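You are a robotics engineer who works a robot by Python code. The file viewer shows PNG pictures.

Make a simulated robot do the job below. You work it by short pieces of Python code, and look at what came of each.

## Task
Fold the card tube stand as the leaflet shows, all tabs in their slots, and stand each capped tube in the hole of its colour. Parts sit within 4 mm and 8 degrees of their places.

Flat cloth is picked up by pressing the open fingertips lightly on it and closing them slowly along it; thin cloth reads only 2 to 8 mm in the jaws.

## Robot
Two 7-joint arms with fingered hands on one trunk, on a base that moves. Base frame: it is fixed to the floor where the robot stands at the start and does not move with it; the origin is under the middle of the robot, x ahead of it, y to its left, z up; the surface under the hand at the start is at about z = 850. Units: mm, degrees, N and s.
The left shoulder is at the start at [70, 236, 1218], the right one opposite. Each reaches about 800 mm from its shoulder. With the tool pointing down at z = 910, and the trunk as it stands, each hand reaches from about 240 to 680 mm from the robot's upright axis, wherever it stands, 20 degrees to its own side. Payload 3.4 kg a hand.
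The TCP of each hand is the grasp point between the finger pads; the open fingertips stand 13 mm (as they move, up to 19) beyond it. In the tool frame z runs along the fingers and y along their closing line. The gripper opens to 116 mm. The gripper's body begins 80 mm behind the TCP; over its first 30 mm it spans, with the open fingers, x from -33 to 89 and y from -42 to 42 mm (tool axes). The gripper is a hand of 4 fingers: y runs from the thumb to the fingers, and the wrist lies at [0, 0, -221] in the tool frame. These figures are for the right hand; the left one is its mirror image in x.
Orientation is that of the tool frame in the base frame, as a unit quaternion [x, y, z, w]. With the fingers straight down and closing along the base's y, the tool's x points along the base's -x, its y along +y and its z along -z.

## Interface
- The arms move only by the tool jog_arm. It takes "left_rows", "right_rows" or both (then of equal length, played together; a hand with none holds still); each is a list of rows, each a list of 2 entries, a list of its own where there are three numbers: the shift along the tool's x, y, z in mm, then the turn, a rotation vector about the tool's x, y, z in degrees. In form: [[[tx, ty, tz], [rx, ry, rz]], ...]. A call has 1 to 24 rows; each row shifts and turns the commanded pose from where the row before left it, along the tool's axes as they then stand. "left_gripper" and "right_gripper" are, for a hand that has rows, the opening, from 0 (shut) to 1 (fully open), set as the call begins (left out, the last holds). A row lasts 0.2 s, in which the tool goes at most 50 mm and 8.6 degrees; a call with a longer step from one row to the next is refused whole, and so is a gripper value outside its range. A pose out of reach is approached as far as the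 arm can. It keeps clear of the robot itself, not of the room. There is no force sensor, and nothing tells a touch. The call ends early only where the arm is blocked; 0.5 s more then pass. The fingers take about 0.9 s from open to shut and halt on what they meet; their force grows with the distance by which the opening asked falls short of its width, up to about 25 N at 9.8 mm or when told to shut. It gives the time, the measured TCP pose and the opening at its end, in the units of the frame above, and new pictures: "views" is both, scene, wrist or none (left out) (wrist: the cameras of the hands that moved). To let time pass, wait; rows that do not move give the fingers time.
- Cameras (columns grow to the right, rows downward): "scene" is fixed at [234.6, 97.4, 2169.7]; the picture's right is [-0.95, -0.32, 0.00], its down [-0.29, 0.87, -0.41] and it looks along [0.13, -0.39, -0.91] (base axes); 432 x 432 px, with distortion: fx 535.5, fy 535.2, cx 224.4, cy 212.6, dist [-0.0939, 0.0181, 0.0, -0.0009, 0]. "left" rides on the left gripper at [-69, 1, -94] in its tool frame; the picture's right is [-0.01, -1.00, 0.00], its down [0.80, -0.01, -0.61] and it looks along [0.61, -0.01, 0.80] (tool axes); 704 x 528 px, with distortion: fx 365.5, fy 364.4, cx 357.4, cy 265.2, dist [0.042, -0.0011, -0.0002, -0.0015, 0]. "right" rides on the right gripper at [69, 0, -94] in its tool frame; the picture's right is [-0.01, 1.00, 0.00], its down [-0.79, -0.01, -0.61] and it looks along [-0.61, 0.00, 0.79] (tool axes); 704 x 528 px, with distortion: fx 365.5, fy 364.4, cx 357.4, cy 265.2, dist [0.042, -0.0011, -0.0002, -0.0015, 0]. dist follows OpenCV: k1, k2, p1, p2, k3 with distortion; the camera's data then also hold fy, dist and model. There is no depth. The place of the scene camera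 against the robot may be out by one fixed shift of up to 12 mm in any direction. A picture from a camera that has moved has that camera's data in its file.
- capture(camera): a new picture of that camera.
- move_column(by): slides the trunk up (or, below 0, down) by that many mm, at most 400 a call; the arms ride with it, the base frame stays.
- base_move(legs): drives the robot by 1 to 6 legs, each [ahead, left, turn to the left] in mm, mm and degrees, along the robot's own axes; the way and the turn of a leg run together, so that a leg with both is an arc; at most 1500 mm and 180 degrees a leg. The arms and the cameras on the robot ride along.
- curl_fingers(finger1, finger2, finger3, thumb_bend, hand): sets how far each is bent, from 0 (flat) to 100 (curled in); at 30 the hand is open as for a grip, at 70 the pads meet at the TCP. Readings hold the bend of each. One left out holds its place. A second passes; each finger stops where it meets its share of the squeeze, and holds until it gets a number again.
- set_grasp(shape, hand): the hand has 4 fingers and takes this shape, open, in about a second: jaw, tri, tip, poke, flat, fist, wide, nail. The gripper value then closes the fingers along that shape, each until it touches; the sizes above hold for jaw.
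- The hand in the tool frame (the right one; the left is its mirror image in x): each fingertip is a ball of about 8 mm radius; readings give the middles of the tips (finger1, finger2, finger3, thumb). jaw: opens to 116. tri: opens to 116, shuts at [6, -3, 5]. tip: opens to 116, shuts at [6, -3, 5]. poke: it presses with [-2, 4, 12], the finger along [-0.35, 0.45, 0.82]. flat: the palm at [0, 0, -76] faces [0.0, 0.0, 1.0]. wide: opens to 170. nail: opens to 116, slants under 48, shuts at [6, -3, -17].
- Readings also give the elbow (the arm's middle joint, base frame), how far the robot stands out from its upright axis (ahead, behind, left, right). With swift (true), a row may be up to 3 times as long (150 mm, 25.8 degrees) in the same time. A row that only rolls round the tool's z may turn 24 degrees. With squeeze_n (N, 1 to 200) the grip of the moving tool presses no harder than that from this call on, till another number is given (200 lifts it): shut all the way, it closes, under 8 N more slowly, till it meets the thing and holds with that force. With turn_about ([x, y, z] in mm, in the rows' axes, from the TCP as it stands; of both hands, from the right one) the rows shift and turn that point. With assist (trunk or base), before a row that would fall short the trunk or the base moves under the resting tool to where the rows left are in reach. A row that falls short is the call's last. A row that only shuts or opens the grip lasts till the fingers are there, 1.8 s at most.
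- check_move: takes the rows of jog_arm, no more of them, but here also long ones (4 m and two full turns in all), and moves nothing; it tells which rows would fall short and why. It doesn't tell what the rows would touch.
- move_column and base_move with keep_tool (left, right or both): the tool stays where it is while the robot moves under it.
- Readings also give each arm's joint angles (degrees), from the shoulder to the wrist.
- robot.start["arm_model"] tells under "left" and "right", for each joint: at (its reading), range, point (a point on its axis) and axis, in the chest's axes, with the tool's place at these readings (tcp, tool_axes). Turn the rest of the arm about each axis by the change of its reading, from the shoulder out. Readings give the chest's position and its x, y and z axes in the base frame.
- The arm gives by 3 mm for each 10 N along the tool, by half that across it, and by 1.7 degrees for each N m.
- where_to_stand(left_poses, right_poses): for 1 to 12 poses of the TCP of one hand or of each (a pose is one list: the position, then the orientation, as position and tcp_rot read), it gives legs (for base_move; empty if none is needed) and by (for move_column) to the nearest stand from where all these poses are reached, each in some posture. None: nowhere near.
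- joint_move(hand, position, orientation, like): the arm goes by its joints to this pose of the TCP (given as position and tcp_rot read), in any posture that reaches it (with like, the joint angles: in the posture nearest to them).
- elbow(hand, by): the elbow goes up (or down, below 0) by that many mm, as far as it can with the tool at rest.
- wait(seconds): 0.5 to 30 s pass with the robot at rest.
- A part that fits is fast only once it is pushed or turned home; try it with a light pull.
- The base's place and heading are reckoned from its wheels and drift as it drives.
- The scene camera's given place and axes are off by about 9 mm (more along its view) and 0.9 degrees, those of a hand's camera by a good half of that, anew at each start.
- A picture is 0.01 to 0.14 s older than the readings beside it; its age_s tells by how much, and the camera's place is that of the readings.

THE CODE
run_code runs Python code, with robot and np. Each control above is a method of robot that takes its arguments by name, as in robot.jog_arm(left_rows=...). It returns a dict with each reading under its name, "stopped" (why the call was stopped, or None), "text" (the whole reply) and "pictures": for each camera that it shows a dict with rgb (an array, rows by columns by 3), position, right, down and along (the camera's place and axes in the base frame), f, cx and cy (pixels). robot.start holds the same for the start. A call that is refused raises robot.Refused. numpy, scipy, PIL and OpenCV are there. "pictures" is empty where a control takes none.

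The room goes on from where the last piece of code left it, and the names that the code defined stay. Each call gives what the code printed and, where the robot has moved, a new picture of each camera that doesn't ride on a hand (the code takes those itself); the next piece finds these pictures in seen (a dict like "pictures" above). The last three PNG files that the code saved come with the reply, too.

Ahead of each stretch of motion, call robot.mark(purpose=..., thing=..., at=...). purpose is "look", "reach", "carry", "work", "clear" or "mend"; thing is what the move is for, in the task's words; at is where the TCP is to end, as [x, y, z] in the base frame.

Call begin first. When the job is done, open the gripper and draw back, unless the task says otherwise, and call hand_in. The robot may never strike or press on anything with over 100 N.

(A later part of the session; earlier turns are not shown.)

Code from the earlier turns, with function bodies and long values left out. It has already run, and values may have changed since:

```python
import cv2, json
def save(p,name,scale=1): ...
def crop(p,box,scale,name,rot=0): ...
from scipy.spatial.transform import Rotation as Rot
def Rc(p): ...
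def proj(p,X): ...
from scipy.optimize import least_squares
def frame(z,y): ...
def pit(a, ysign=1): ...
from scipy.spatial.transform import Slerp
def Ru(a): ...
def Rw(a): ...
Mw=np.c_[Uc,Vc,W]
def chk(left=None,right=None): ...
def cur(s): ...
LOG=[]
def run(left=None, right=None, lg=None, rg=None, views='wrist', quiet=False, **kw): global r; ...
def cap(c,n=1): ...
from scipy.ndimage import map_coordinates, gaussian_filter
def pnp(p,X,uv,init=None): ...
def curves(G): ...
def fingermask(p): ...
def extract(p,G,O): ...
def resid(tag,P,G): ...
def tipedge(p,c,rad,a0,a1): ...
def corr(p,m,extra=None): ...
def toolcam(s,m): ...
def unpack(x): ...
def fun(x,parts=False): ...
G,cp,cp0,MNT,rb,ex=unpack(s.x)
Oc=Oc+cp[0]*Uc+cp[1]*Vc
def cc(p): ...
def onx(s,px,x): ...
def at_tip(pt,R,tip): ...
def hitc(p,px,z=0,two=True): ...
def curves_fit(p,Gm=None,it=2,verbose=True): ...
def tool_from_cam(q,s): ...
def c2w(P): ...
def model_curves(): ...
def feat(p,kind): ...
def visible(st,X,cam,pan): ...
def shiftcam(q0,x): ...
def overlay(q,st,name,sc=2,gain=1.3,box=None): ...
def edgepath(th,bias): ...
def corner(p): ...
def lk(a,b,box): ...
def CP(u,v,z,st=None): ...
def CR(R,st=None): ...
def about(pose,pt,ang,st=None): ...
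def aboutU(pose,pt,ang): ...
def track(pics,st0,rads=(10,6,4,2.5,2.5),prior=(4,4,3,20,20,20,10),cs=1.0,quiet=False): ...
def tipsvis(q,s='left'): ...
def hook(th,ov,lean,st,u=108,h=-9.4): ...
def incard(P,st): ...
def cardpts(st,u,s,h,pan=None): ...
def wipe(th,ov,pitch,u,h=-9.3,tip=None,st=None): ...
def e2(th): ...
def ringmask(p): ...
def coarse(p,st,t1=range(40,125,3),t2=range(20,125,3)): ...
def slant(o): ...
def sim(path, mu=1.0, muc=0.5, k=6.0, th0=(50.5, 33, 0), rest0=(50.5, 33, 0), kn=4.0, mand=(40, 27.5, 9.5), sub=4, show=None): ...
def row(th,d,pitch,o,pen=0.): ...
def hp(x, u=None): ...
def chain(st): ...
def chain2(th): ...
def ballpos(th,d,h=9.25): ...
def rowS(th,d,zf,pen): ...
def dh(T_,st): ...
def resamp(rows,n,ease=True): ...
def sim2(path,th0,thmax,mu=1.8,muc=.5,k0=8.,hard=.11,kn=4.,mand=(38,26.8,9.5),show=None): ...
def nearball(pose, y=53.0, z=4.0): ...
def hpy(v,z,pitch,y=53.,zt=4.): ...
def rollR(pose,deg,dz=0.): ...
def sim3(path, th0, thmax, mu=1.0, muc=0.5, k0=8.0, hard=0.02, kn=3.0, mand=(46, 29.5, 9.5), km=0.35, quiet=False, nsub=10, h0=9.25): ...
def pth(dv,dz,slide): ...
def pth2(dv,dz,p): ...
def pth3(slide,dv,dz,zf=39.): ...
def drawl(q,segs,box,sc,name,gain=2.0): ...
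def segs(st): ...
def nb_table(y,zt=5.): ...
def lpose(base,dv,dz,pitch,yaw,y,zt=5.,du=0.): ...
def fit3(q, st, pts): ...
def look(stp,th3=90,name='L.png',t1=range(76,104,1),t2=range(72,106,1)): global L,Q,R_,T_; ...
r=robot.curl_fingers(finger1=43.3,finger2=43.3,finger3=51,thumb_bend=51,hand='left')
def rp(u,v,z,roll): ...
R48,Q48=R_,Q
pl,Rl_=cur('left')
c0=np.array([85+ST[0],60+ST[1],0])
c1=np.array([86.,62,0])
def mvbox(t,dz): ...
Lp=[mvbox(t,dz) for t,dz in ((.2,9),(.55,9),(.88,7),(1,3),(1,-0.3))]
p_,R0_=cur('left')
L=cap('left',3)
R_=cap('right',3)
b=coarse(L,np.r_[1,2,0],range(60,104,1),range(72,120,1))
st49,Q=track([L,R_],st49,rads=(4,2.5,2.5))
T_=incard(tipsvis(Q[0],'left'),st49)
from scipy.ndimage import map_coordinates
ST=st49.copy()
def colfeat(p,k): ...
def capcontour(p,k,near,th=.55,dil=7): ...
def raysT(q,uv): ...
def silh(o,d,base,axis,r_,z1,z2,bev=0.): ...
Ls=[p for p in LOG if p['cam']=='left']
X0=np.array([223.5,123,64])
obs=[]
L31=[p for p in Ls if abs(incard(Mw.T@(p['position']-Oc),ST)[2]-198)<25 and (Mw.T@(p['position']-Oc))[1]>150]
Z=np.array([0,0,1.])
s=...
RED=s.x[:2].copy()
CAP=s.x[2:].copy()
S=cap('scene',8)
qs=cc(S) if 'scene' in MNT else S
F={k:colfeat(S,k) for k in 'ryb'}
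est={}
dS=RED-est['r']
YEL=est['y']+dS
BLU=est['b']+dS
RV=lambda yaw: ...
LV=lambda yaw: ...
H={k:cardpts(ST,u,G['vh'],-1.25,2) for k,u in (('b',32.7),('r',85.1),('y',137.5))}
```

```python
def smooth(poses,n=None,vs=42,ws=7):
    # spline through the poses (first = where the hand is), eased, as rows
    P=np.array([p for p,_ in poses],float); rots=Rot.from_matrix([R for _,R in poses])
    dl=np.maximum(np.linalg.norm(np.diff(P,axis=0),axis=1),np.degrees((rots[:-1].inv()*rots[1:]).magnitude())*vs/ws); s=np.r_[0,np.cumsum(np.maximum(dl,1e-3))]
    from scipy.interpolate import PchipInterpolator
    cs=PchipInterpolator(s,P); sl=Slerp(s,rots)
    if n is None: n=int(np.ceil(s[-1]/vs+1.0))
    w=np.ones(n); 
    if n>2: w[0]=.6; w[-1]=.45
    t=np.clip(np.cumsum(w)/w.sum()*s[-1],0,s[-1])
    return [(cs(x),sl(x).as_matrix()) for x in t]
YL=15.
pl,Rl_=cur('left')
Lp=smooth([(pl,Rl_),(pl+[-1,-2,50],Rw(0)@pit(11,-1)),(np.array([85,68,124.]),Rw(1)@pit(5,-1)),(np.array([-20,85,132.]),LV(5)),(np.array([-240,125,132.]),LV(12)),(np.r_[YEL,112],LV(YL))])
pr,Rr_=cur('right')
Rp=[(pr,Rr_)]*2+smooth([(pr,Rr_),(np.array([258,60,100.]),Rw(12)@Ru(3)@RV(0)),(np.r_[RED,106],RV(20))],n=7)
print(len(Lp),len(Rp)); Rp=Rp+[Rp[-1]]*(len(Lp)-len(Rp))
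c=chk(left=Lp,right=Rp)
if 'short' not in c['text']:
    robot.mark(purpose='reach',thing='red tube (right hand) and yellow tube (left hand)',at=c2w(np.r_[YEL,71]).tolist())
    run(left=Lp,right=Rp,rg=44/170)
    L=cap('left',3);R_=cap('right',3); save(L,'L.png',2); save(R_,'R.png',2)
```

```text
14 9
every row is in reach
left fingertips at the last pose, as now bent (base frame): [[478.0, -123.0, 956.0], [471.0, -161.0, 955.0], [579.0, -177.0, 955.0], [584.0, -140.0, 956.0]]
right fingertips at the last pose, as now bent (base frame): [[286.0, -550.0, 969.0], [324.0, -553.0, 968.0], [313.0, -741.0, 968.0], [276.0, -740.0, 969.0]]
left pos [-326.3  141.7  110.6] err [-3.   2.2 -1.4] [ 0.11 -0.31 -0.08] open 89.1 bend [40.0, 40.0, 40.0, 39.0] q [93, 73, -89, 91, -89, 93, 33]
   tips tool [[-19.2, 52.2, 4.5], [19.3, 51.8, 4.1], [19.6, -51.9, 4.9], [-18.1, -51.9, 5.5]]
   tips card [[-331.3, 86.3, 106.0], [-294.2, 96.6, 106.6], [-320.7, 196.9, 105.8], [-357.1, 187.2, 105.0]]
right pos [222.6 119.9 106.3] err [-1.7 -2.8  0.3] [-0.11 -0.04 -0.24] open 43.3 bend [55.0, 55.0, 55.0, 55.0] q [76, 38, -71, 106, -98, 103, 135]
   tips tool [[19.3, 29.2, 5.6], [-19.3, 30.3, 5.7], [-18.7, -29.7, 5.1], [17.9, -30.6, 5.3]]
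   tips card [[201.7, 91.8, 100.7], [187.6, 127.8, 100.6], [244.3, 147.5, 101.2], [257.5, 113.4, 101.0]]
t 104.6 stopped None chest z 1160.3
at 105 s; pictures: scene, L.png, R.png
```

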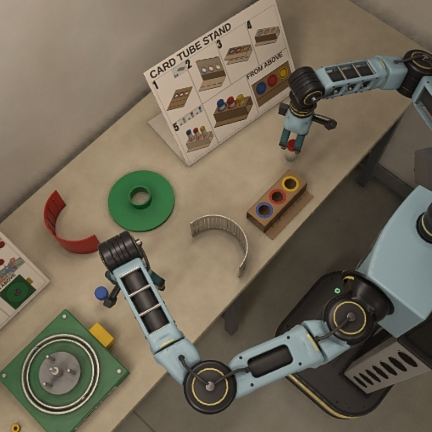

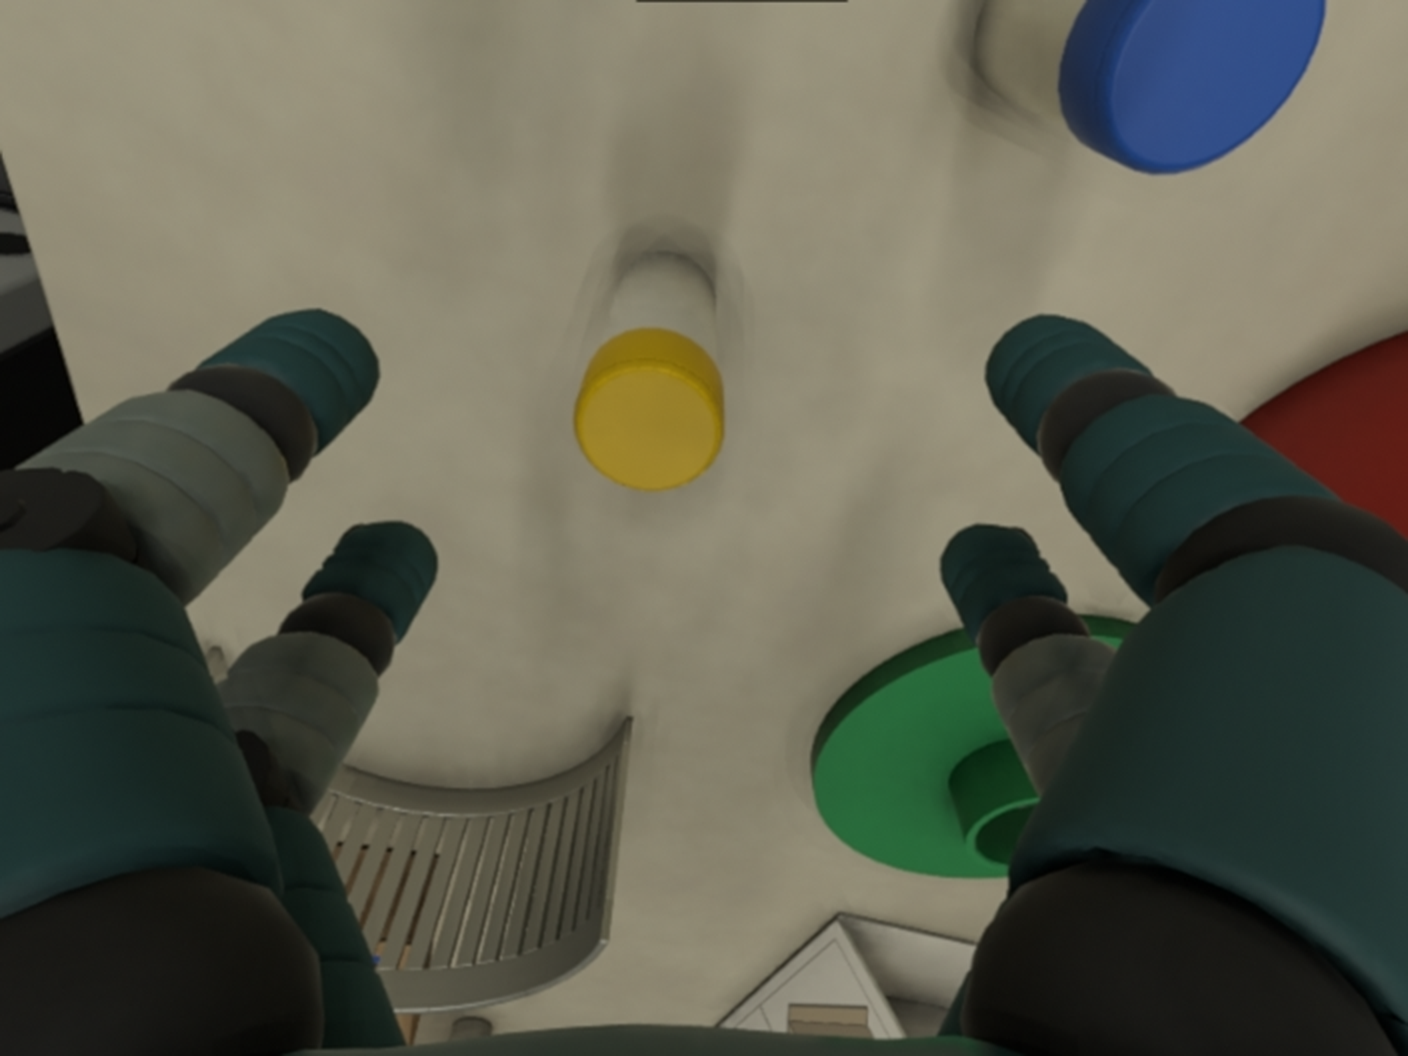

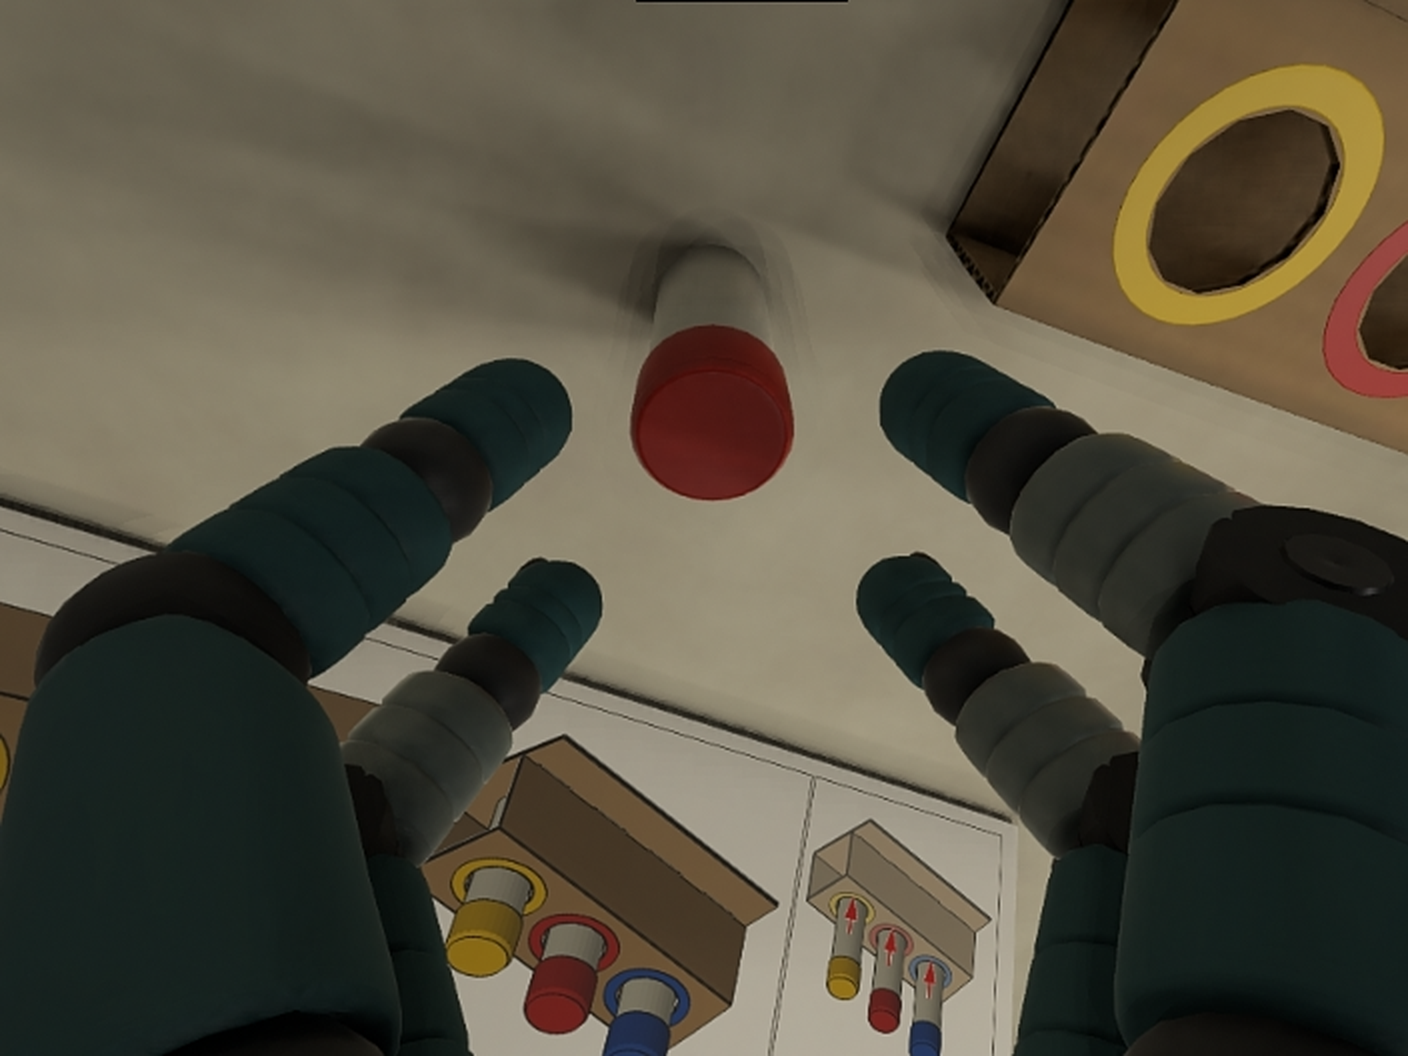

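```python
def tubepos(q,k,guess,free_z=False):
    e=capcontour(q,k,proj(q,c2w(np.r_[guess,68]))); o,d=raysT(q,e)
    s=least_squares(lambda x:np.r_[silh(o,d,np.r_[x[:2],x[2]],Z,*CAP,2.),x[2]*(.05 if free_z else 1.5)],np.r_[guess,0],loss='soft_l1',f_scale=.3); print(k,s.x.round(2),len(e),s.fun.std().round(2)); return s.x
qL,qR=cc(L),cc(R_)
for fz in (True,False):
    y_=tubepos(qL,'y',YEL,fz); b_=tubepos(qL,'b',BLU,fz); r_=tubepos(qR,'r',RED,fz)
def drawtips(q,s,name,box,sc=4,gain=1.6):
    p,R=tool_from_cam(q,s); cam=Mw.T@(q['position']-Oc); sg=[]
    for t in np.array(r[s+'_fingertips']):
        c=p+R@t; w=c-cam; D=np.linalg.norm(w); w/=D; e1=np.cross(w,Z); e1/=np.linalg.norm(e1); e2=np.cross(w,e1); a=np.linspace(0,2*np.pi,60)
        sg.append((c-w*64/D+8*np.sqrt(1-64/D**2)*(np.cos(a)[:,None]*e1+np.sin(a)[:,None]*e2),(255,255,0)))
    return drawl(q,sg,box,sc,name,gain)
drawtips(qR,'right','a.png',(210,110,530,350)); drawtips(qL,'left','b.png',(110,120,590,320),3)
print('left tcp',tool_from_cam(qL,'left')[0].round(1),cur('left')[0].round(1),'right tcp',tool_from_cam(qR,'right')[0].round(1),cur('right')[0].round(1))
```

```text
y [-314.    135.87   -0.35] 223 0.06
b [-396.5   203.04   -0.85] 203 0.06
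r [224.25 120.93  -0.39] 239 0.1
y [-3.1406e+02  1.3586e+02 -2.3000e-01] 223 0.07
b [-396.52  202.84   -0.52] 203 0.08
r [224.27 120.87  -0.27] 239 0.1
left tcp [-325.9  141.9  111.2] [-323.2  139.5  112. ] right tcp [221.9 119.6 105.9] [224.3 122.7 106. ]
at 105 s; pictures: a.png, b.png
```

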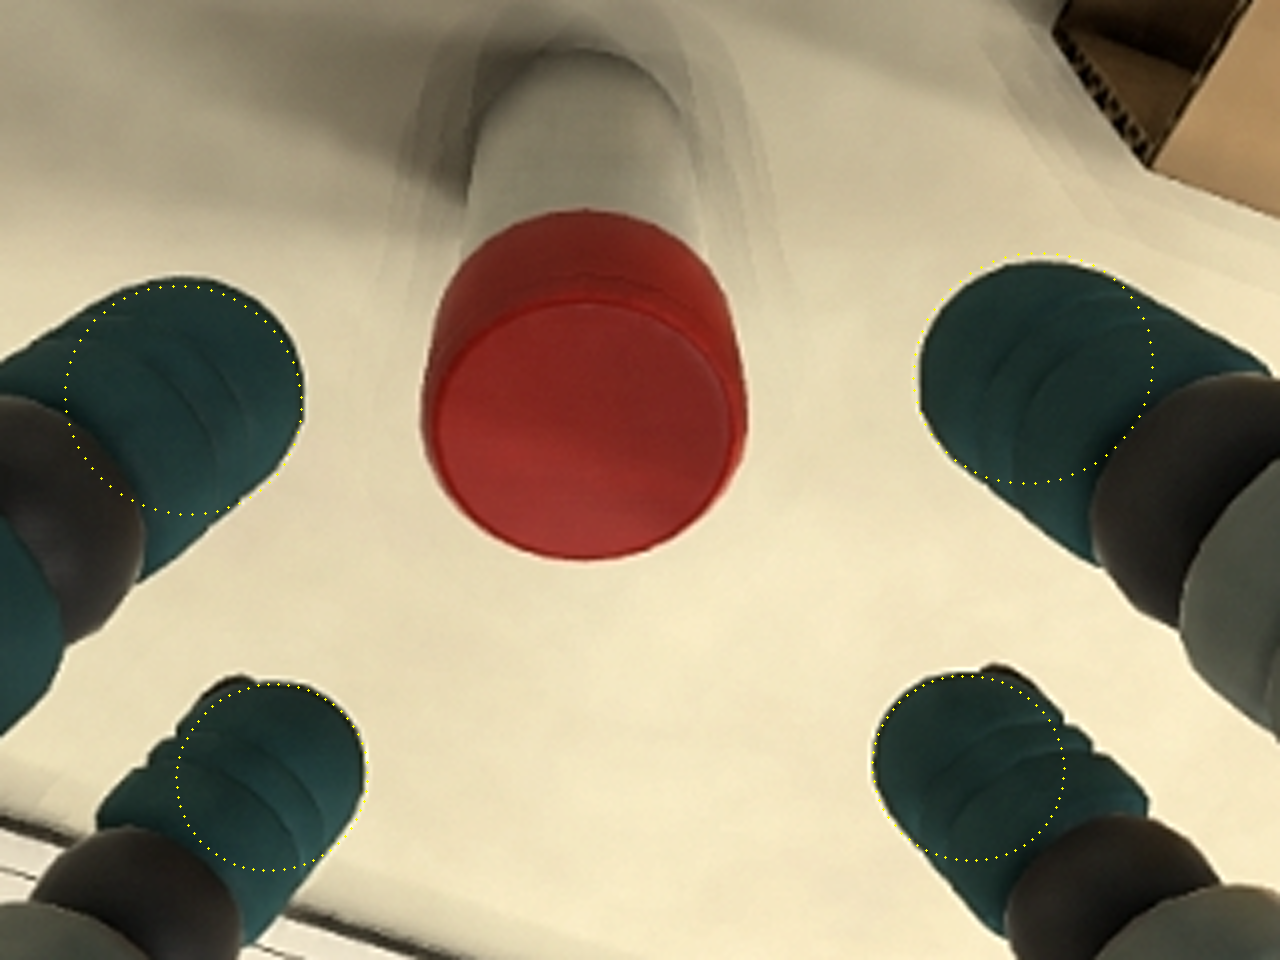

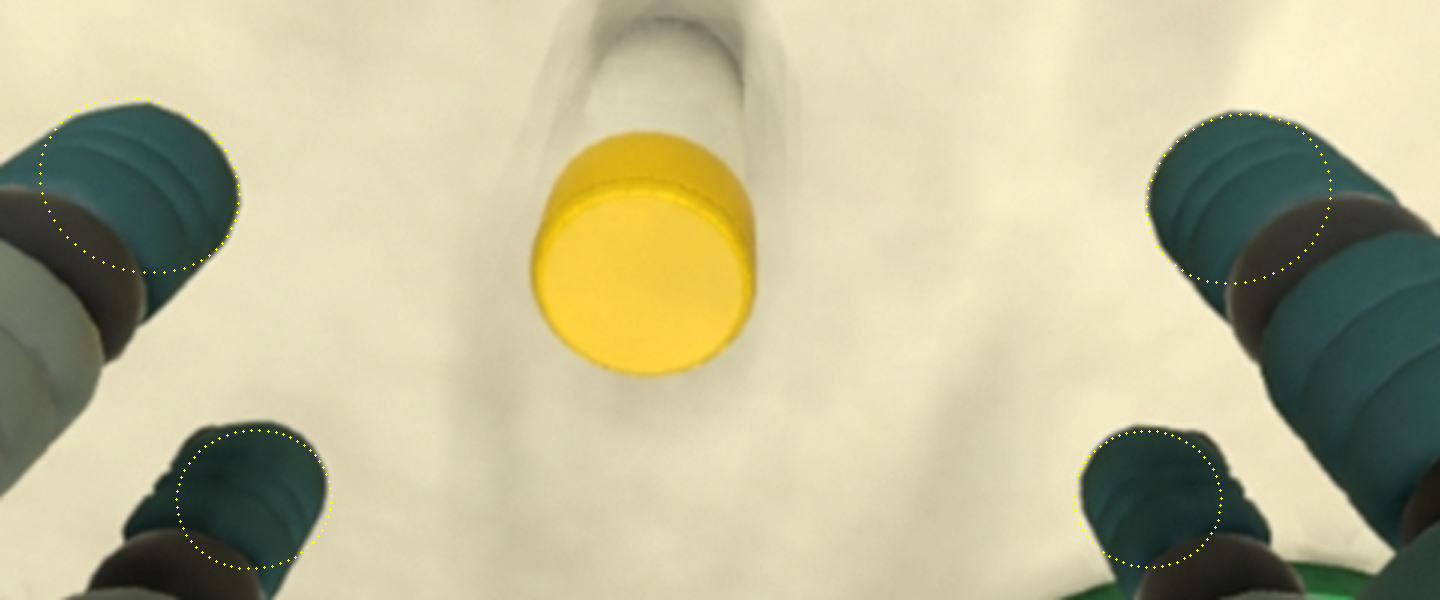

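```python
YEL=y_[:2].copy(); BLU=b_[:2].copy(); RED2=r_[:2].copy()
eL=tool_from_cam(qL,'left')[0]-cur('left')[0]; eR=tool_from_cam(qR,'right')[0]-cur('right')[0]; print(eL,eR)
gL=np.r_[YEL,71.3]-eL; gR=np.r_[RED2,71.7]-eR
pl,Rl_=cur('left'); pr,Rr_=cur('right')
def desc(p,g,R): return [(np.r_[p[:2]+(g[:2]-p[:2])*a,p[2]+(g[2]-p[2])*b],R) for a,b in ((.7,.2),(1,.55),(1,.88),(1,1))]
run(left=desc(pl,gL,Rl_),right=desc(pr,gR,Rr_),lg=44/116)
L=cap('left',2);R_=cap('right',2); qL,qR=cc(L),cc(R_)
y2=tubepos(qL,'y',YEL); r2=tubepos(qR,'r',RED2)
dL=np.r_[y2[:2],71.3+y2[2]]-tool_from_cam(qL,'left')[0]; dR=np.r_[r2[:2],71.7+r2[2]]-tool_from_cam(qR,'right')[0]; print('left off',dL.round(1),'right off',dR.round(1))
if np.abs(dL).max()<2.5 and np.abs(dR).max()<2.5:
    pl,Rl_=cur('left'); pr,Rr_=cur('right')
    run(left=[(pl+dL*[1,1,0],Rl_)]*3,right=[(pr+dR*[1,1,0],Rr_)]*3,lg=0,rg=0,squeeze_n=8)
    L=cap('left',3);R_=cap('right',3)
save(L,'L.png',2); save(R_,'R.png',2)
```

```text
[-2.65500914  2.31509    -0.78143353] [-2.44215597 -3.03373143 -0.13475128]
left pos [-311.3  133.    70.2] err [ 0.1 -0.6 -1.9] [ 0.11 -0.31 -0.08] open 42.1 bend [56.0, 56.0, 56.0, 55.0] q [92, 74, -95, 96, -90, 86, 36]
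   tips tool [[-18.9, 28.8, 5.2], [19.1, 29.0, 5.1], [19.6, -29.1, 5.8], [-17.7, -28.7, 5.4]]
   tips card [[-322.1, 100.3, 64.9], [-285.4, 109.9, 65.2], [-299.8, 166.2, 64.5], [-335.8, 156.2, 64.7]]
right pos [226.4 124.4  70.7] err [-0.3  0.5 -1.1] [-0.17 -0.19  0.22] open 43.3 bend [55.0, 55.0, 55.0, 55.0] q [74, 39, -74, 105, -101, 99, 133]
   tips tool [[19.3, 29.2, 5.6], [-19.3, 30.3, 5.7], [-18.7, -29.7, 5.1], [17.9, -30.6, 5.3]]
   tips card [[205.7, 96.2, 65.1], [191.4, 132.1, 64.9], [247.9, 152.2, 65.6], [261.4, 118.2, 65.5]]
t 106.0 stopped None chest z 1158.9
y [-314.97  136.01   -0.32] 302 0.07
r [2.2377e+02 1.2226e+02 1.0000e-02] 304 0.13
left off [-3.9  1.9  1.4] right off [-1.5 -3.   0.5]
at 106 s; pictures: scene, L.png, R.png
```

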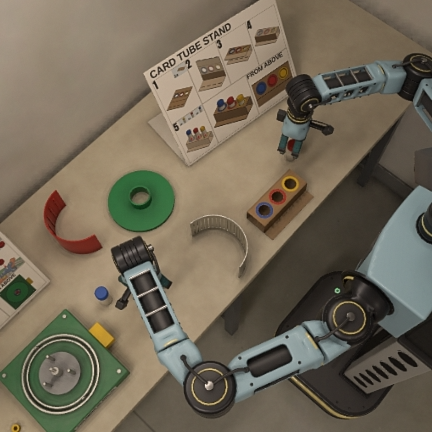

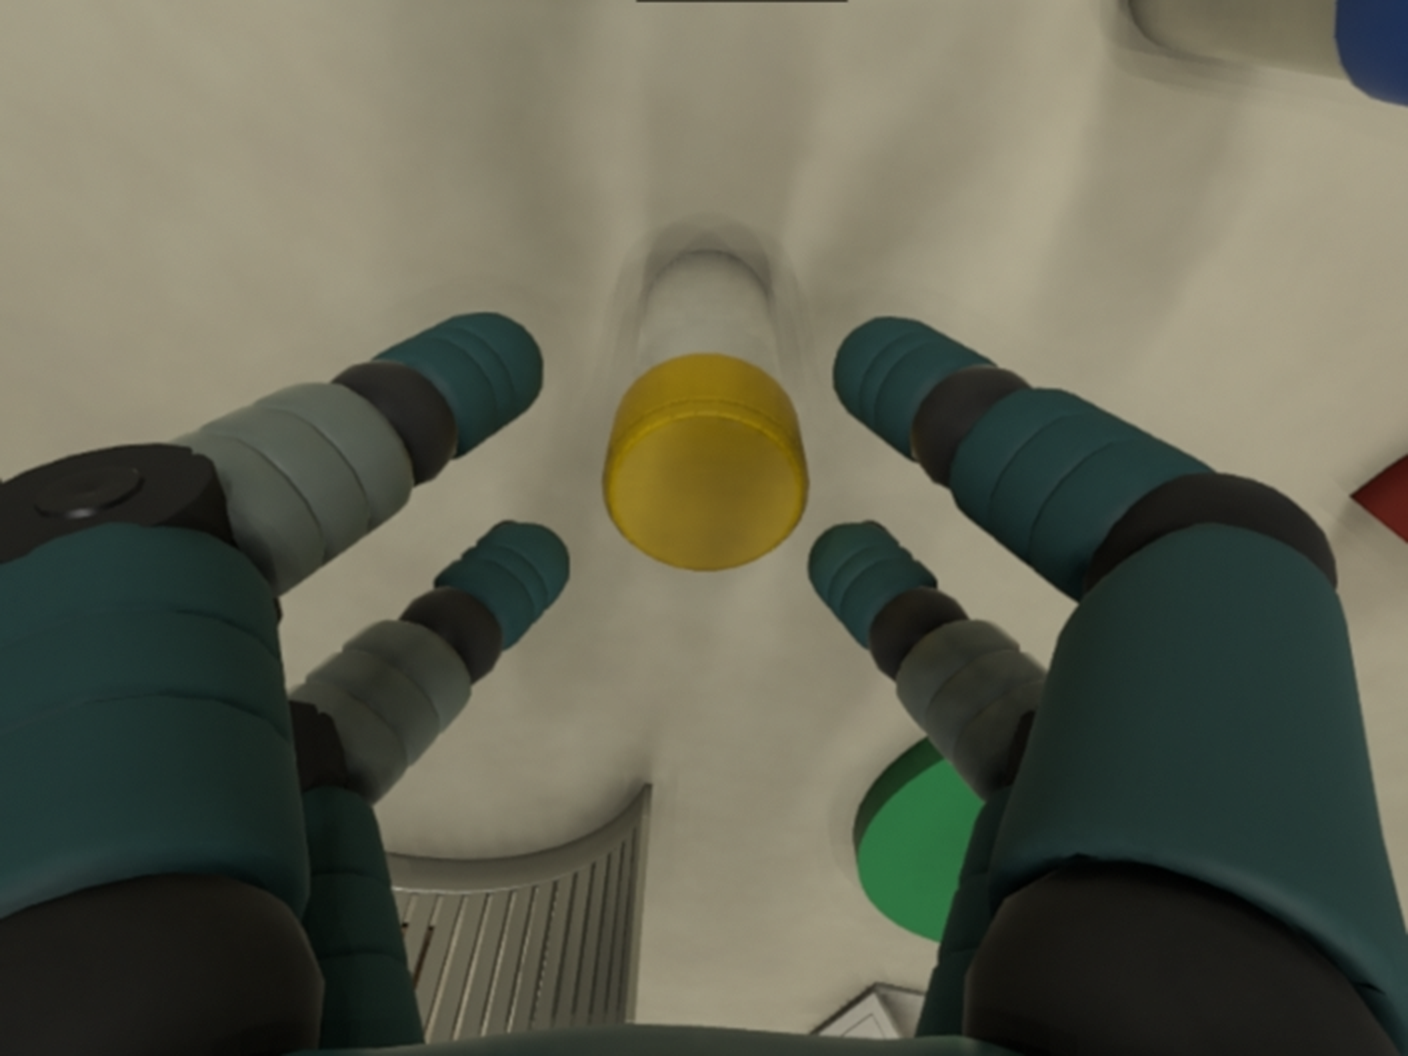

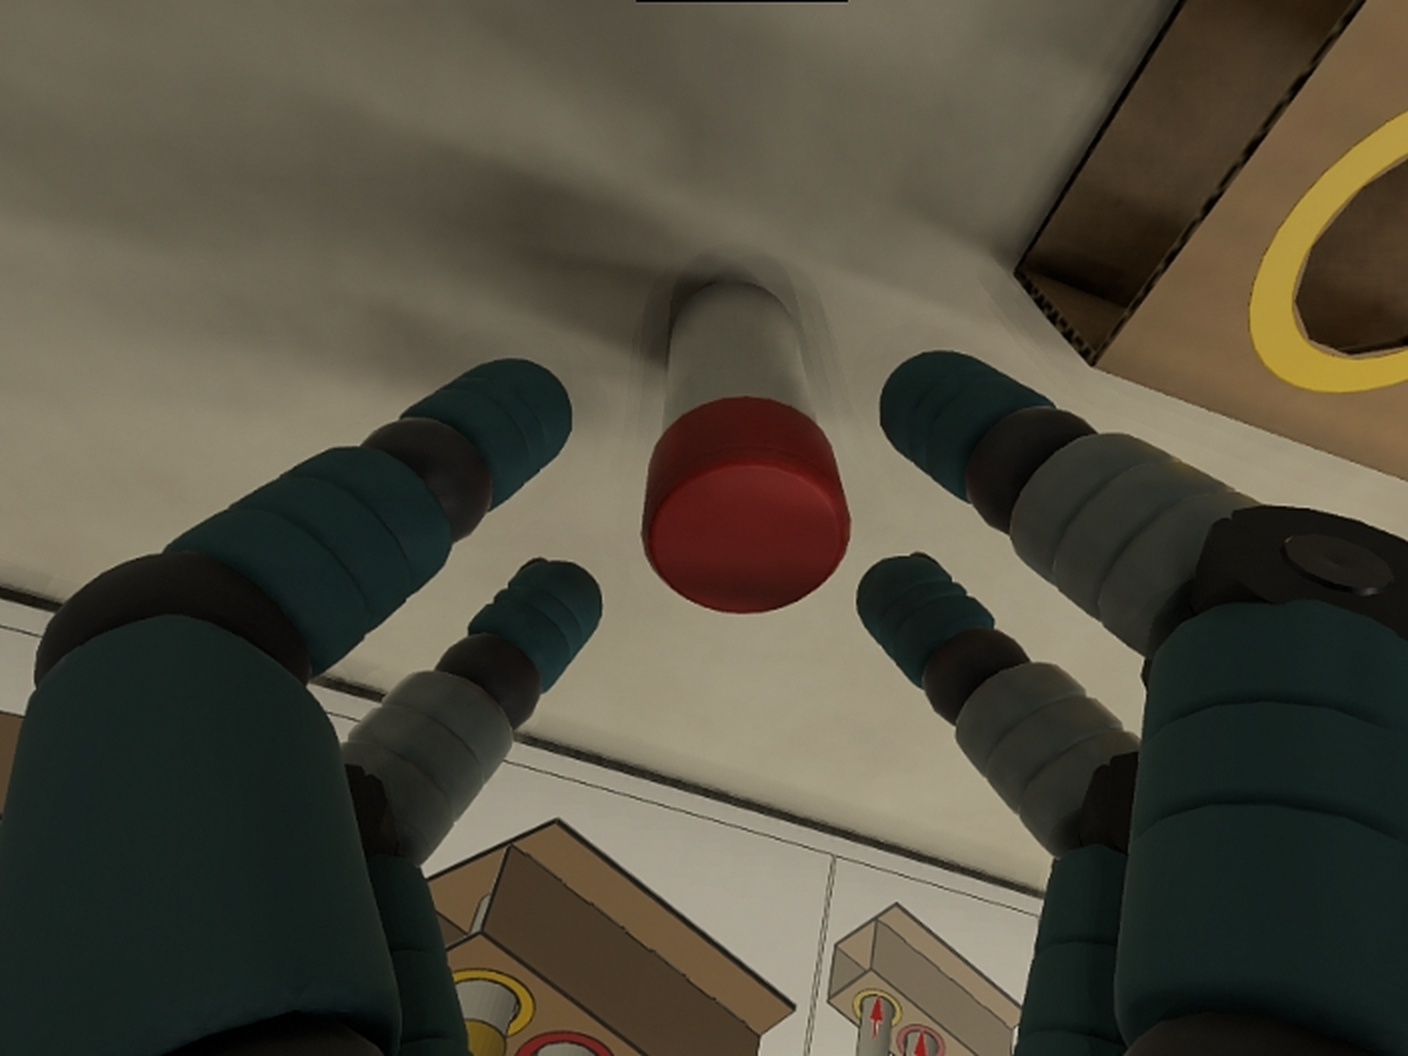

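```python
pl,Rl_=cur('left'); pr,Rr_=cur('right')
run(left=[(pl+dL*[.85,.85,.6],Rl_)]*4,right=[(pr+dR*[.85,.85,.5],Rr_)]*4,lg=0,rg=0,squeeze_n=7)
L=cap('left',3);R_=cap('right',3)
save(L,'L.png',2); save(R_,'R.png',2)
```

```text
left pos [-315.6  135.4   71.2] err [-0.9  0.2 -1.7] [ 0.11 -0.31 -0.08] open 9.6 bend [68.0, 66.0, 66.0, 66.0] q [92, 74, -95, 95, -90, 86, 36]
   tips tool [[-19.2, 11.1, 5.2], [18.5, 14.4, 3.9], [20.0, -14.4, 5.6], [-18.2, -13.5, 5.3]]
   tips card [[-331.3, 119.7, 65.9], [-294.0, 126.2, 67.4], [-300.0, 154.5, 65.7], [-336.6, 143.8, 65.8]]
right pos [223.9 120.2  71.4] err [-1.5 -1.2 -0.7] [-0.17 -0.19  0.22] open 8.0 bend [67.0, 66.0, 66.0, 67.0] q [73, 39, -74, 106, -101, 99, 134]
   tips tool [[19.1, 10.4, 5.7], [-19.1, 14.8, 4.9], [-19.8, -13.1, 4.9], [18.0, -12.4, 4.9]]
   tips card [[220.8, 98.7, 65.8], [203.4, 133.0, 66.4], [229.4, 143.3, 66.4], [241.8, 107.6, 66.6]]
t 107.4 stopped None chest z 1158.9
at 107 s; pictures: scene, L.png, R.png
```

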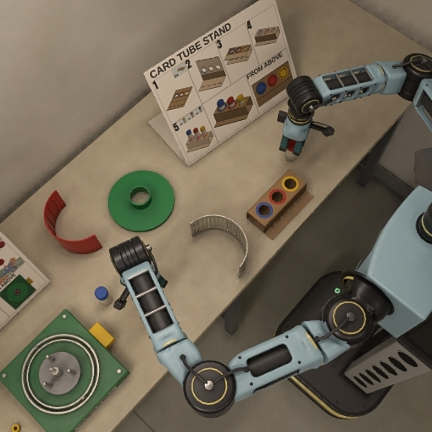

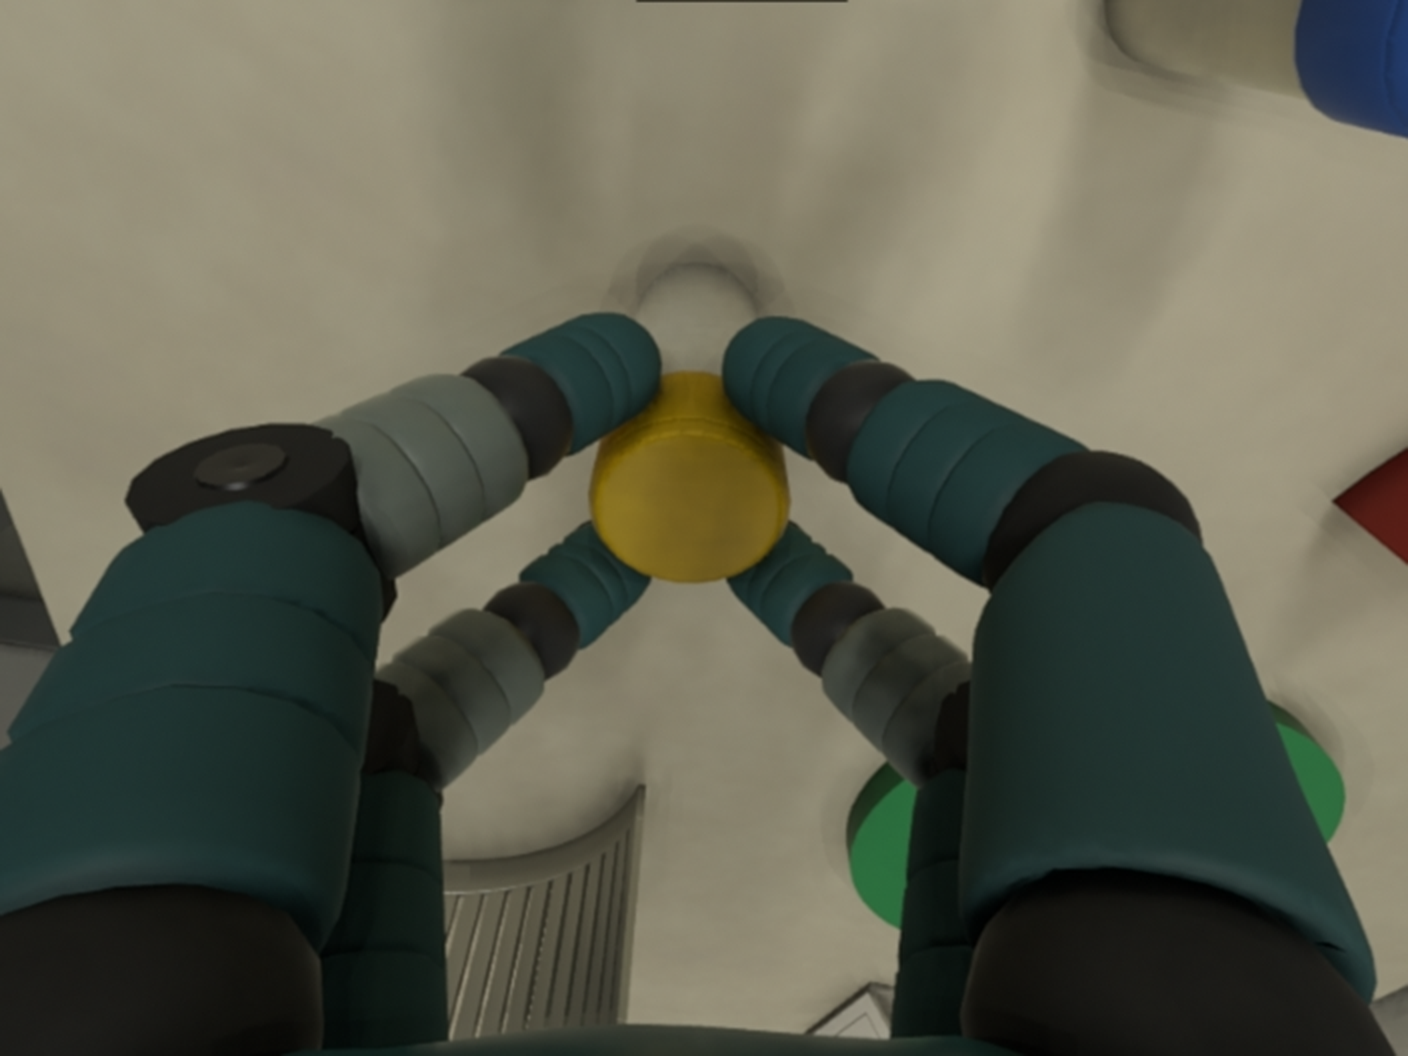

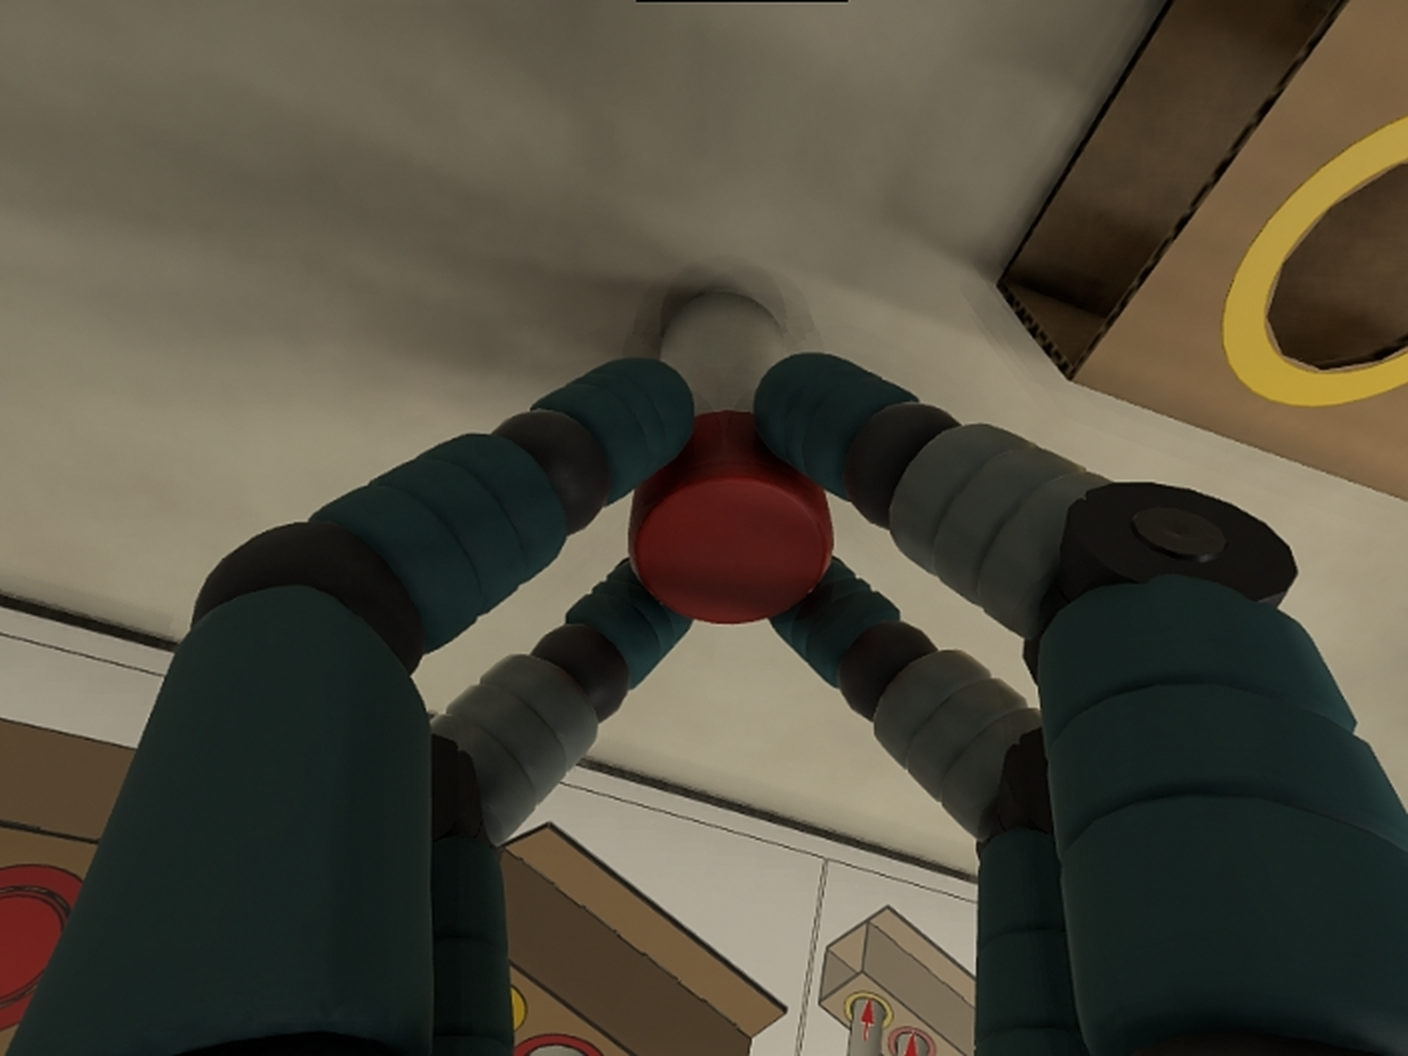

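```python
pl,Rl_=cur('left'); pr,Rr_=cur('right')
Rp=smooth([(pr,Rr_),(pr+[-2,-1,35],Rr_),(np.array([195,108,136.]),Rr_),(np.array([125,77,137.]),Rr_),(np.r_[H['r'][:2]+[1.5,1.5],125],Rr_)],n=8)
Lp=smooth([(pl,Rl_),(pl+[1,0,45],Rl_),(np.array([-295,130,172.]),LV(13)),(np.array([-235,118,188.]),LV(10)),(np.array([-150,104,188.]),LV(6))],n=8)
c=chk(left=Lp,right=Rp)
if 'short' not in c['text']:
    robot.mark(purpose='carry',thing='red tube to the red hole (yellow tube follows)',at=c2w(np.r_[H['r'][:2],74]).tolist())
    run(left=Lp,right=Rp)
    L=cap('left',3);R_=cap('right',3); save(L,'L.png',2); save(R_,'R.png',2)
```

```text
every row is in reach
left fingertips at the last pose, as now bent (base frame): [[425.0, -274.0, 1031.0], [411.0, -309.0, 1032.0], [438.0, -318.0, 1031.0], [448.0, -282.0, 1031.0]]
right fingertips at the last pose, as now bent (base frame): [[279.0, -487.0, 969.0], [317.0, -486.0, 969.0], [316.0, -513.0, 969.0], [279.0, -510.0, 969.0]]
left pos [-148.2  102.4  187.7] err [ 1.8 -1.6 -0.3] [ 0.3  -0.17 -0.05] open 4.9 bend [71.0, 69.0, 68.0, 68.0] q [103, 60, -87, 110, -79, 101, 57]
   tips tool [[-19.0, 7.2, 3.3], [19.5, 10.1, 3.3], [19.2, -10.0, 4.5], [-18.8, -9.3, 3.8]]
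   tips card [[-166.3, 93.3, 184.3], [-127.7, 94.4, 184.4], [-130.1, 114.3, 183.3], [-167.8, 109.7, 183.9]]
right pos [ 89.   62.8 126.1] err [-0.8 -0.3  1.1] [-0.13 -0.3   0.22] open 5.5 bend [71.0, 68.0, 67.0, 68.0] q [86, 17, -79, 103, -92, 100, 155]
   tips tool [[18.9, 6.4, 3.7], [-18.8, 10.7, 4.3], [-19.3, -12.3, 5.6], [19.5, -7.6, 3.2]]
   tips card [[89.5, 42.9, 122.4], [72.5, 76.7, 121.7], [93.9, 85.2, 120.5], [102.9, 47.1, 123.0]]
t 109.7 stopped None chest z 1160.0
at 110 s; pictures: scene, L.png, R.png
```

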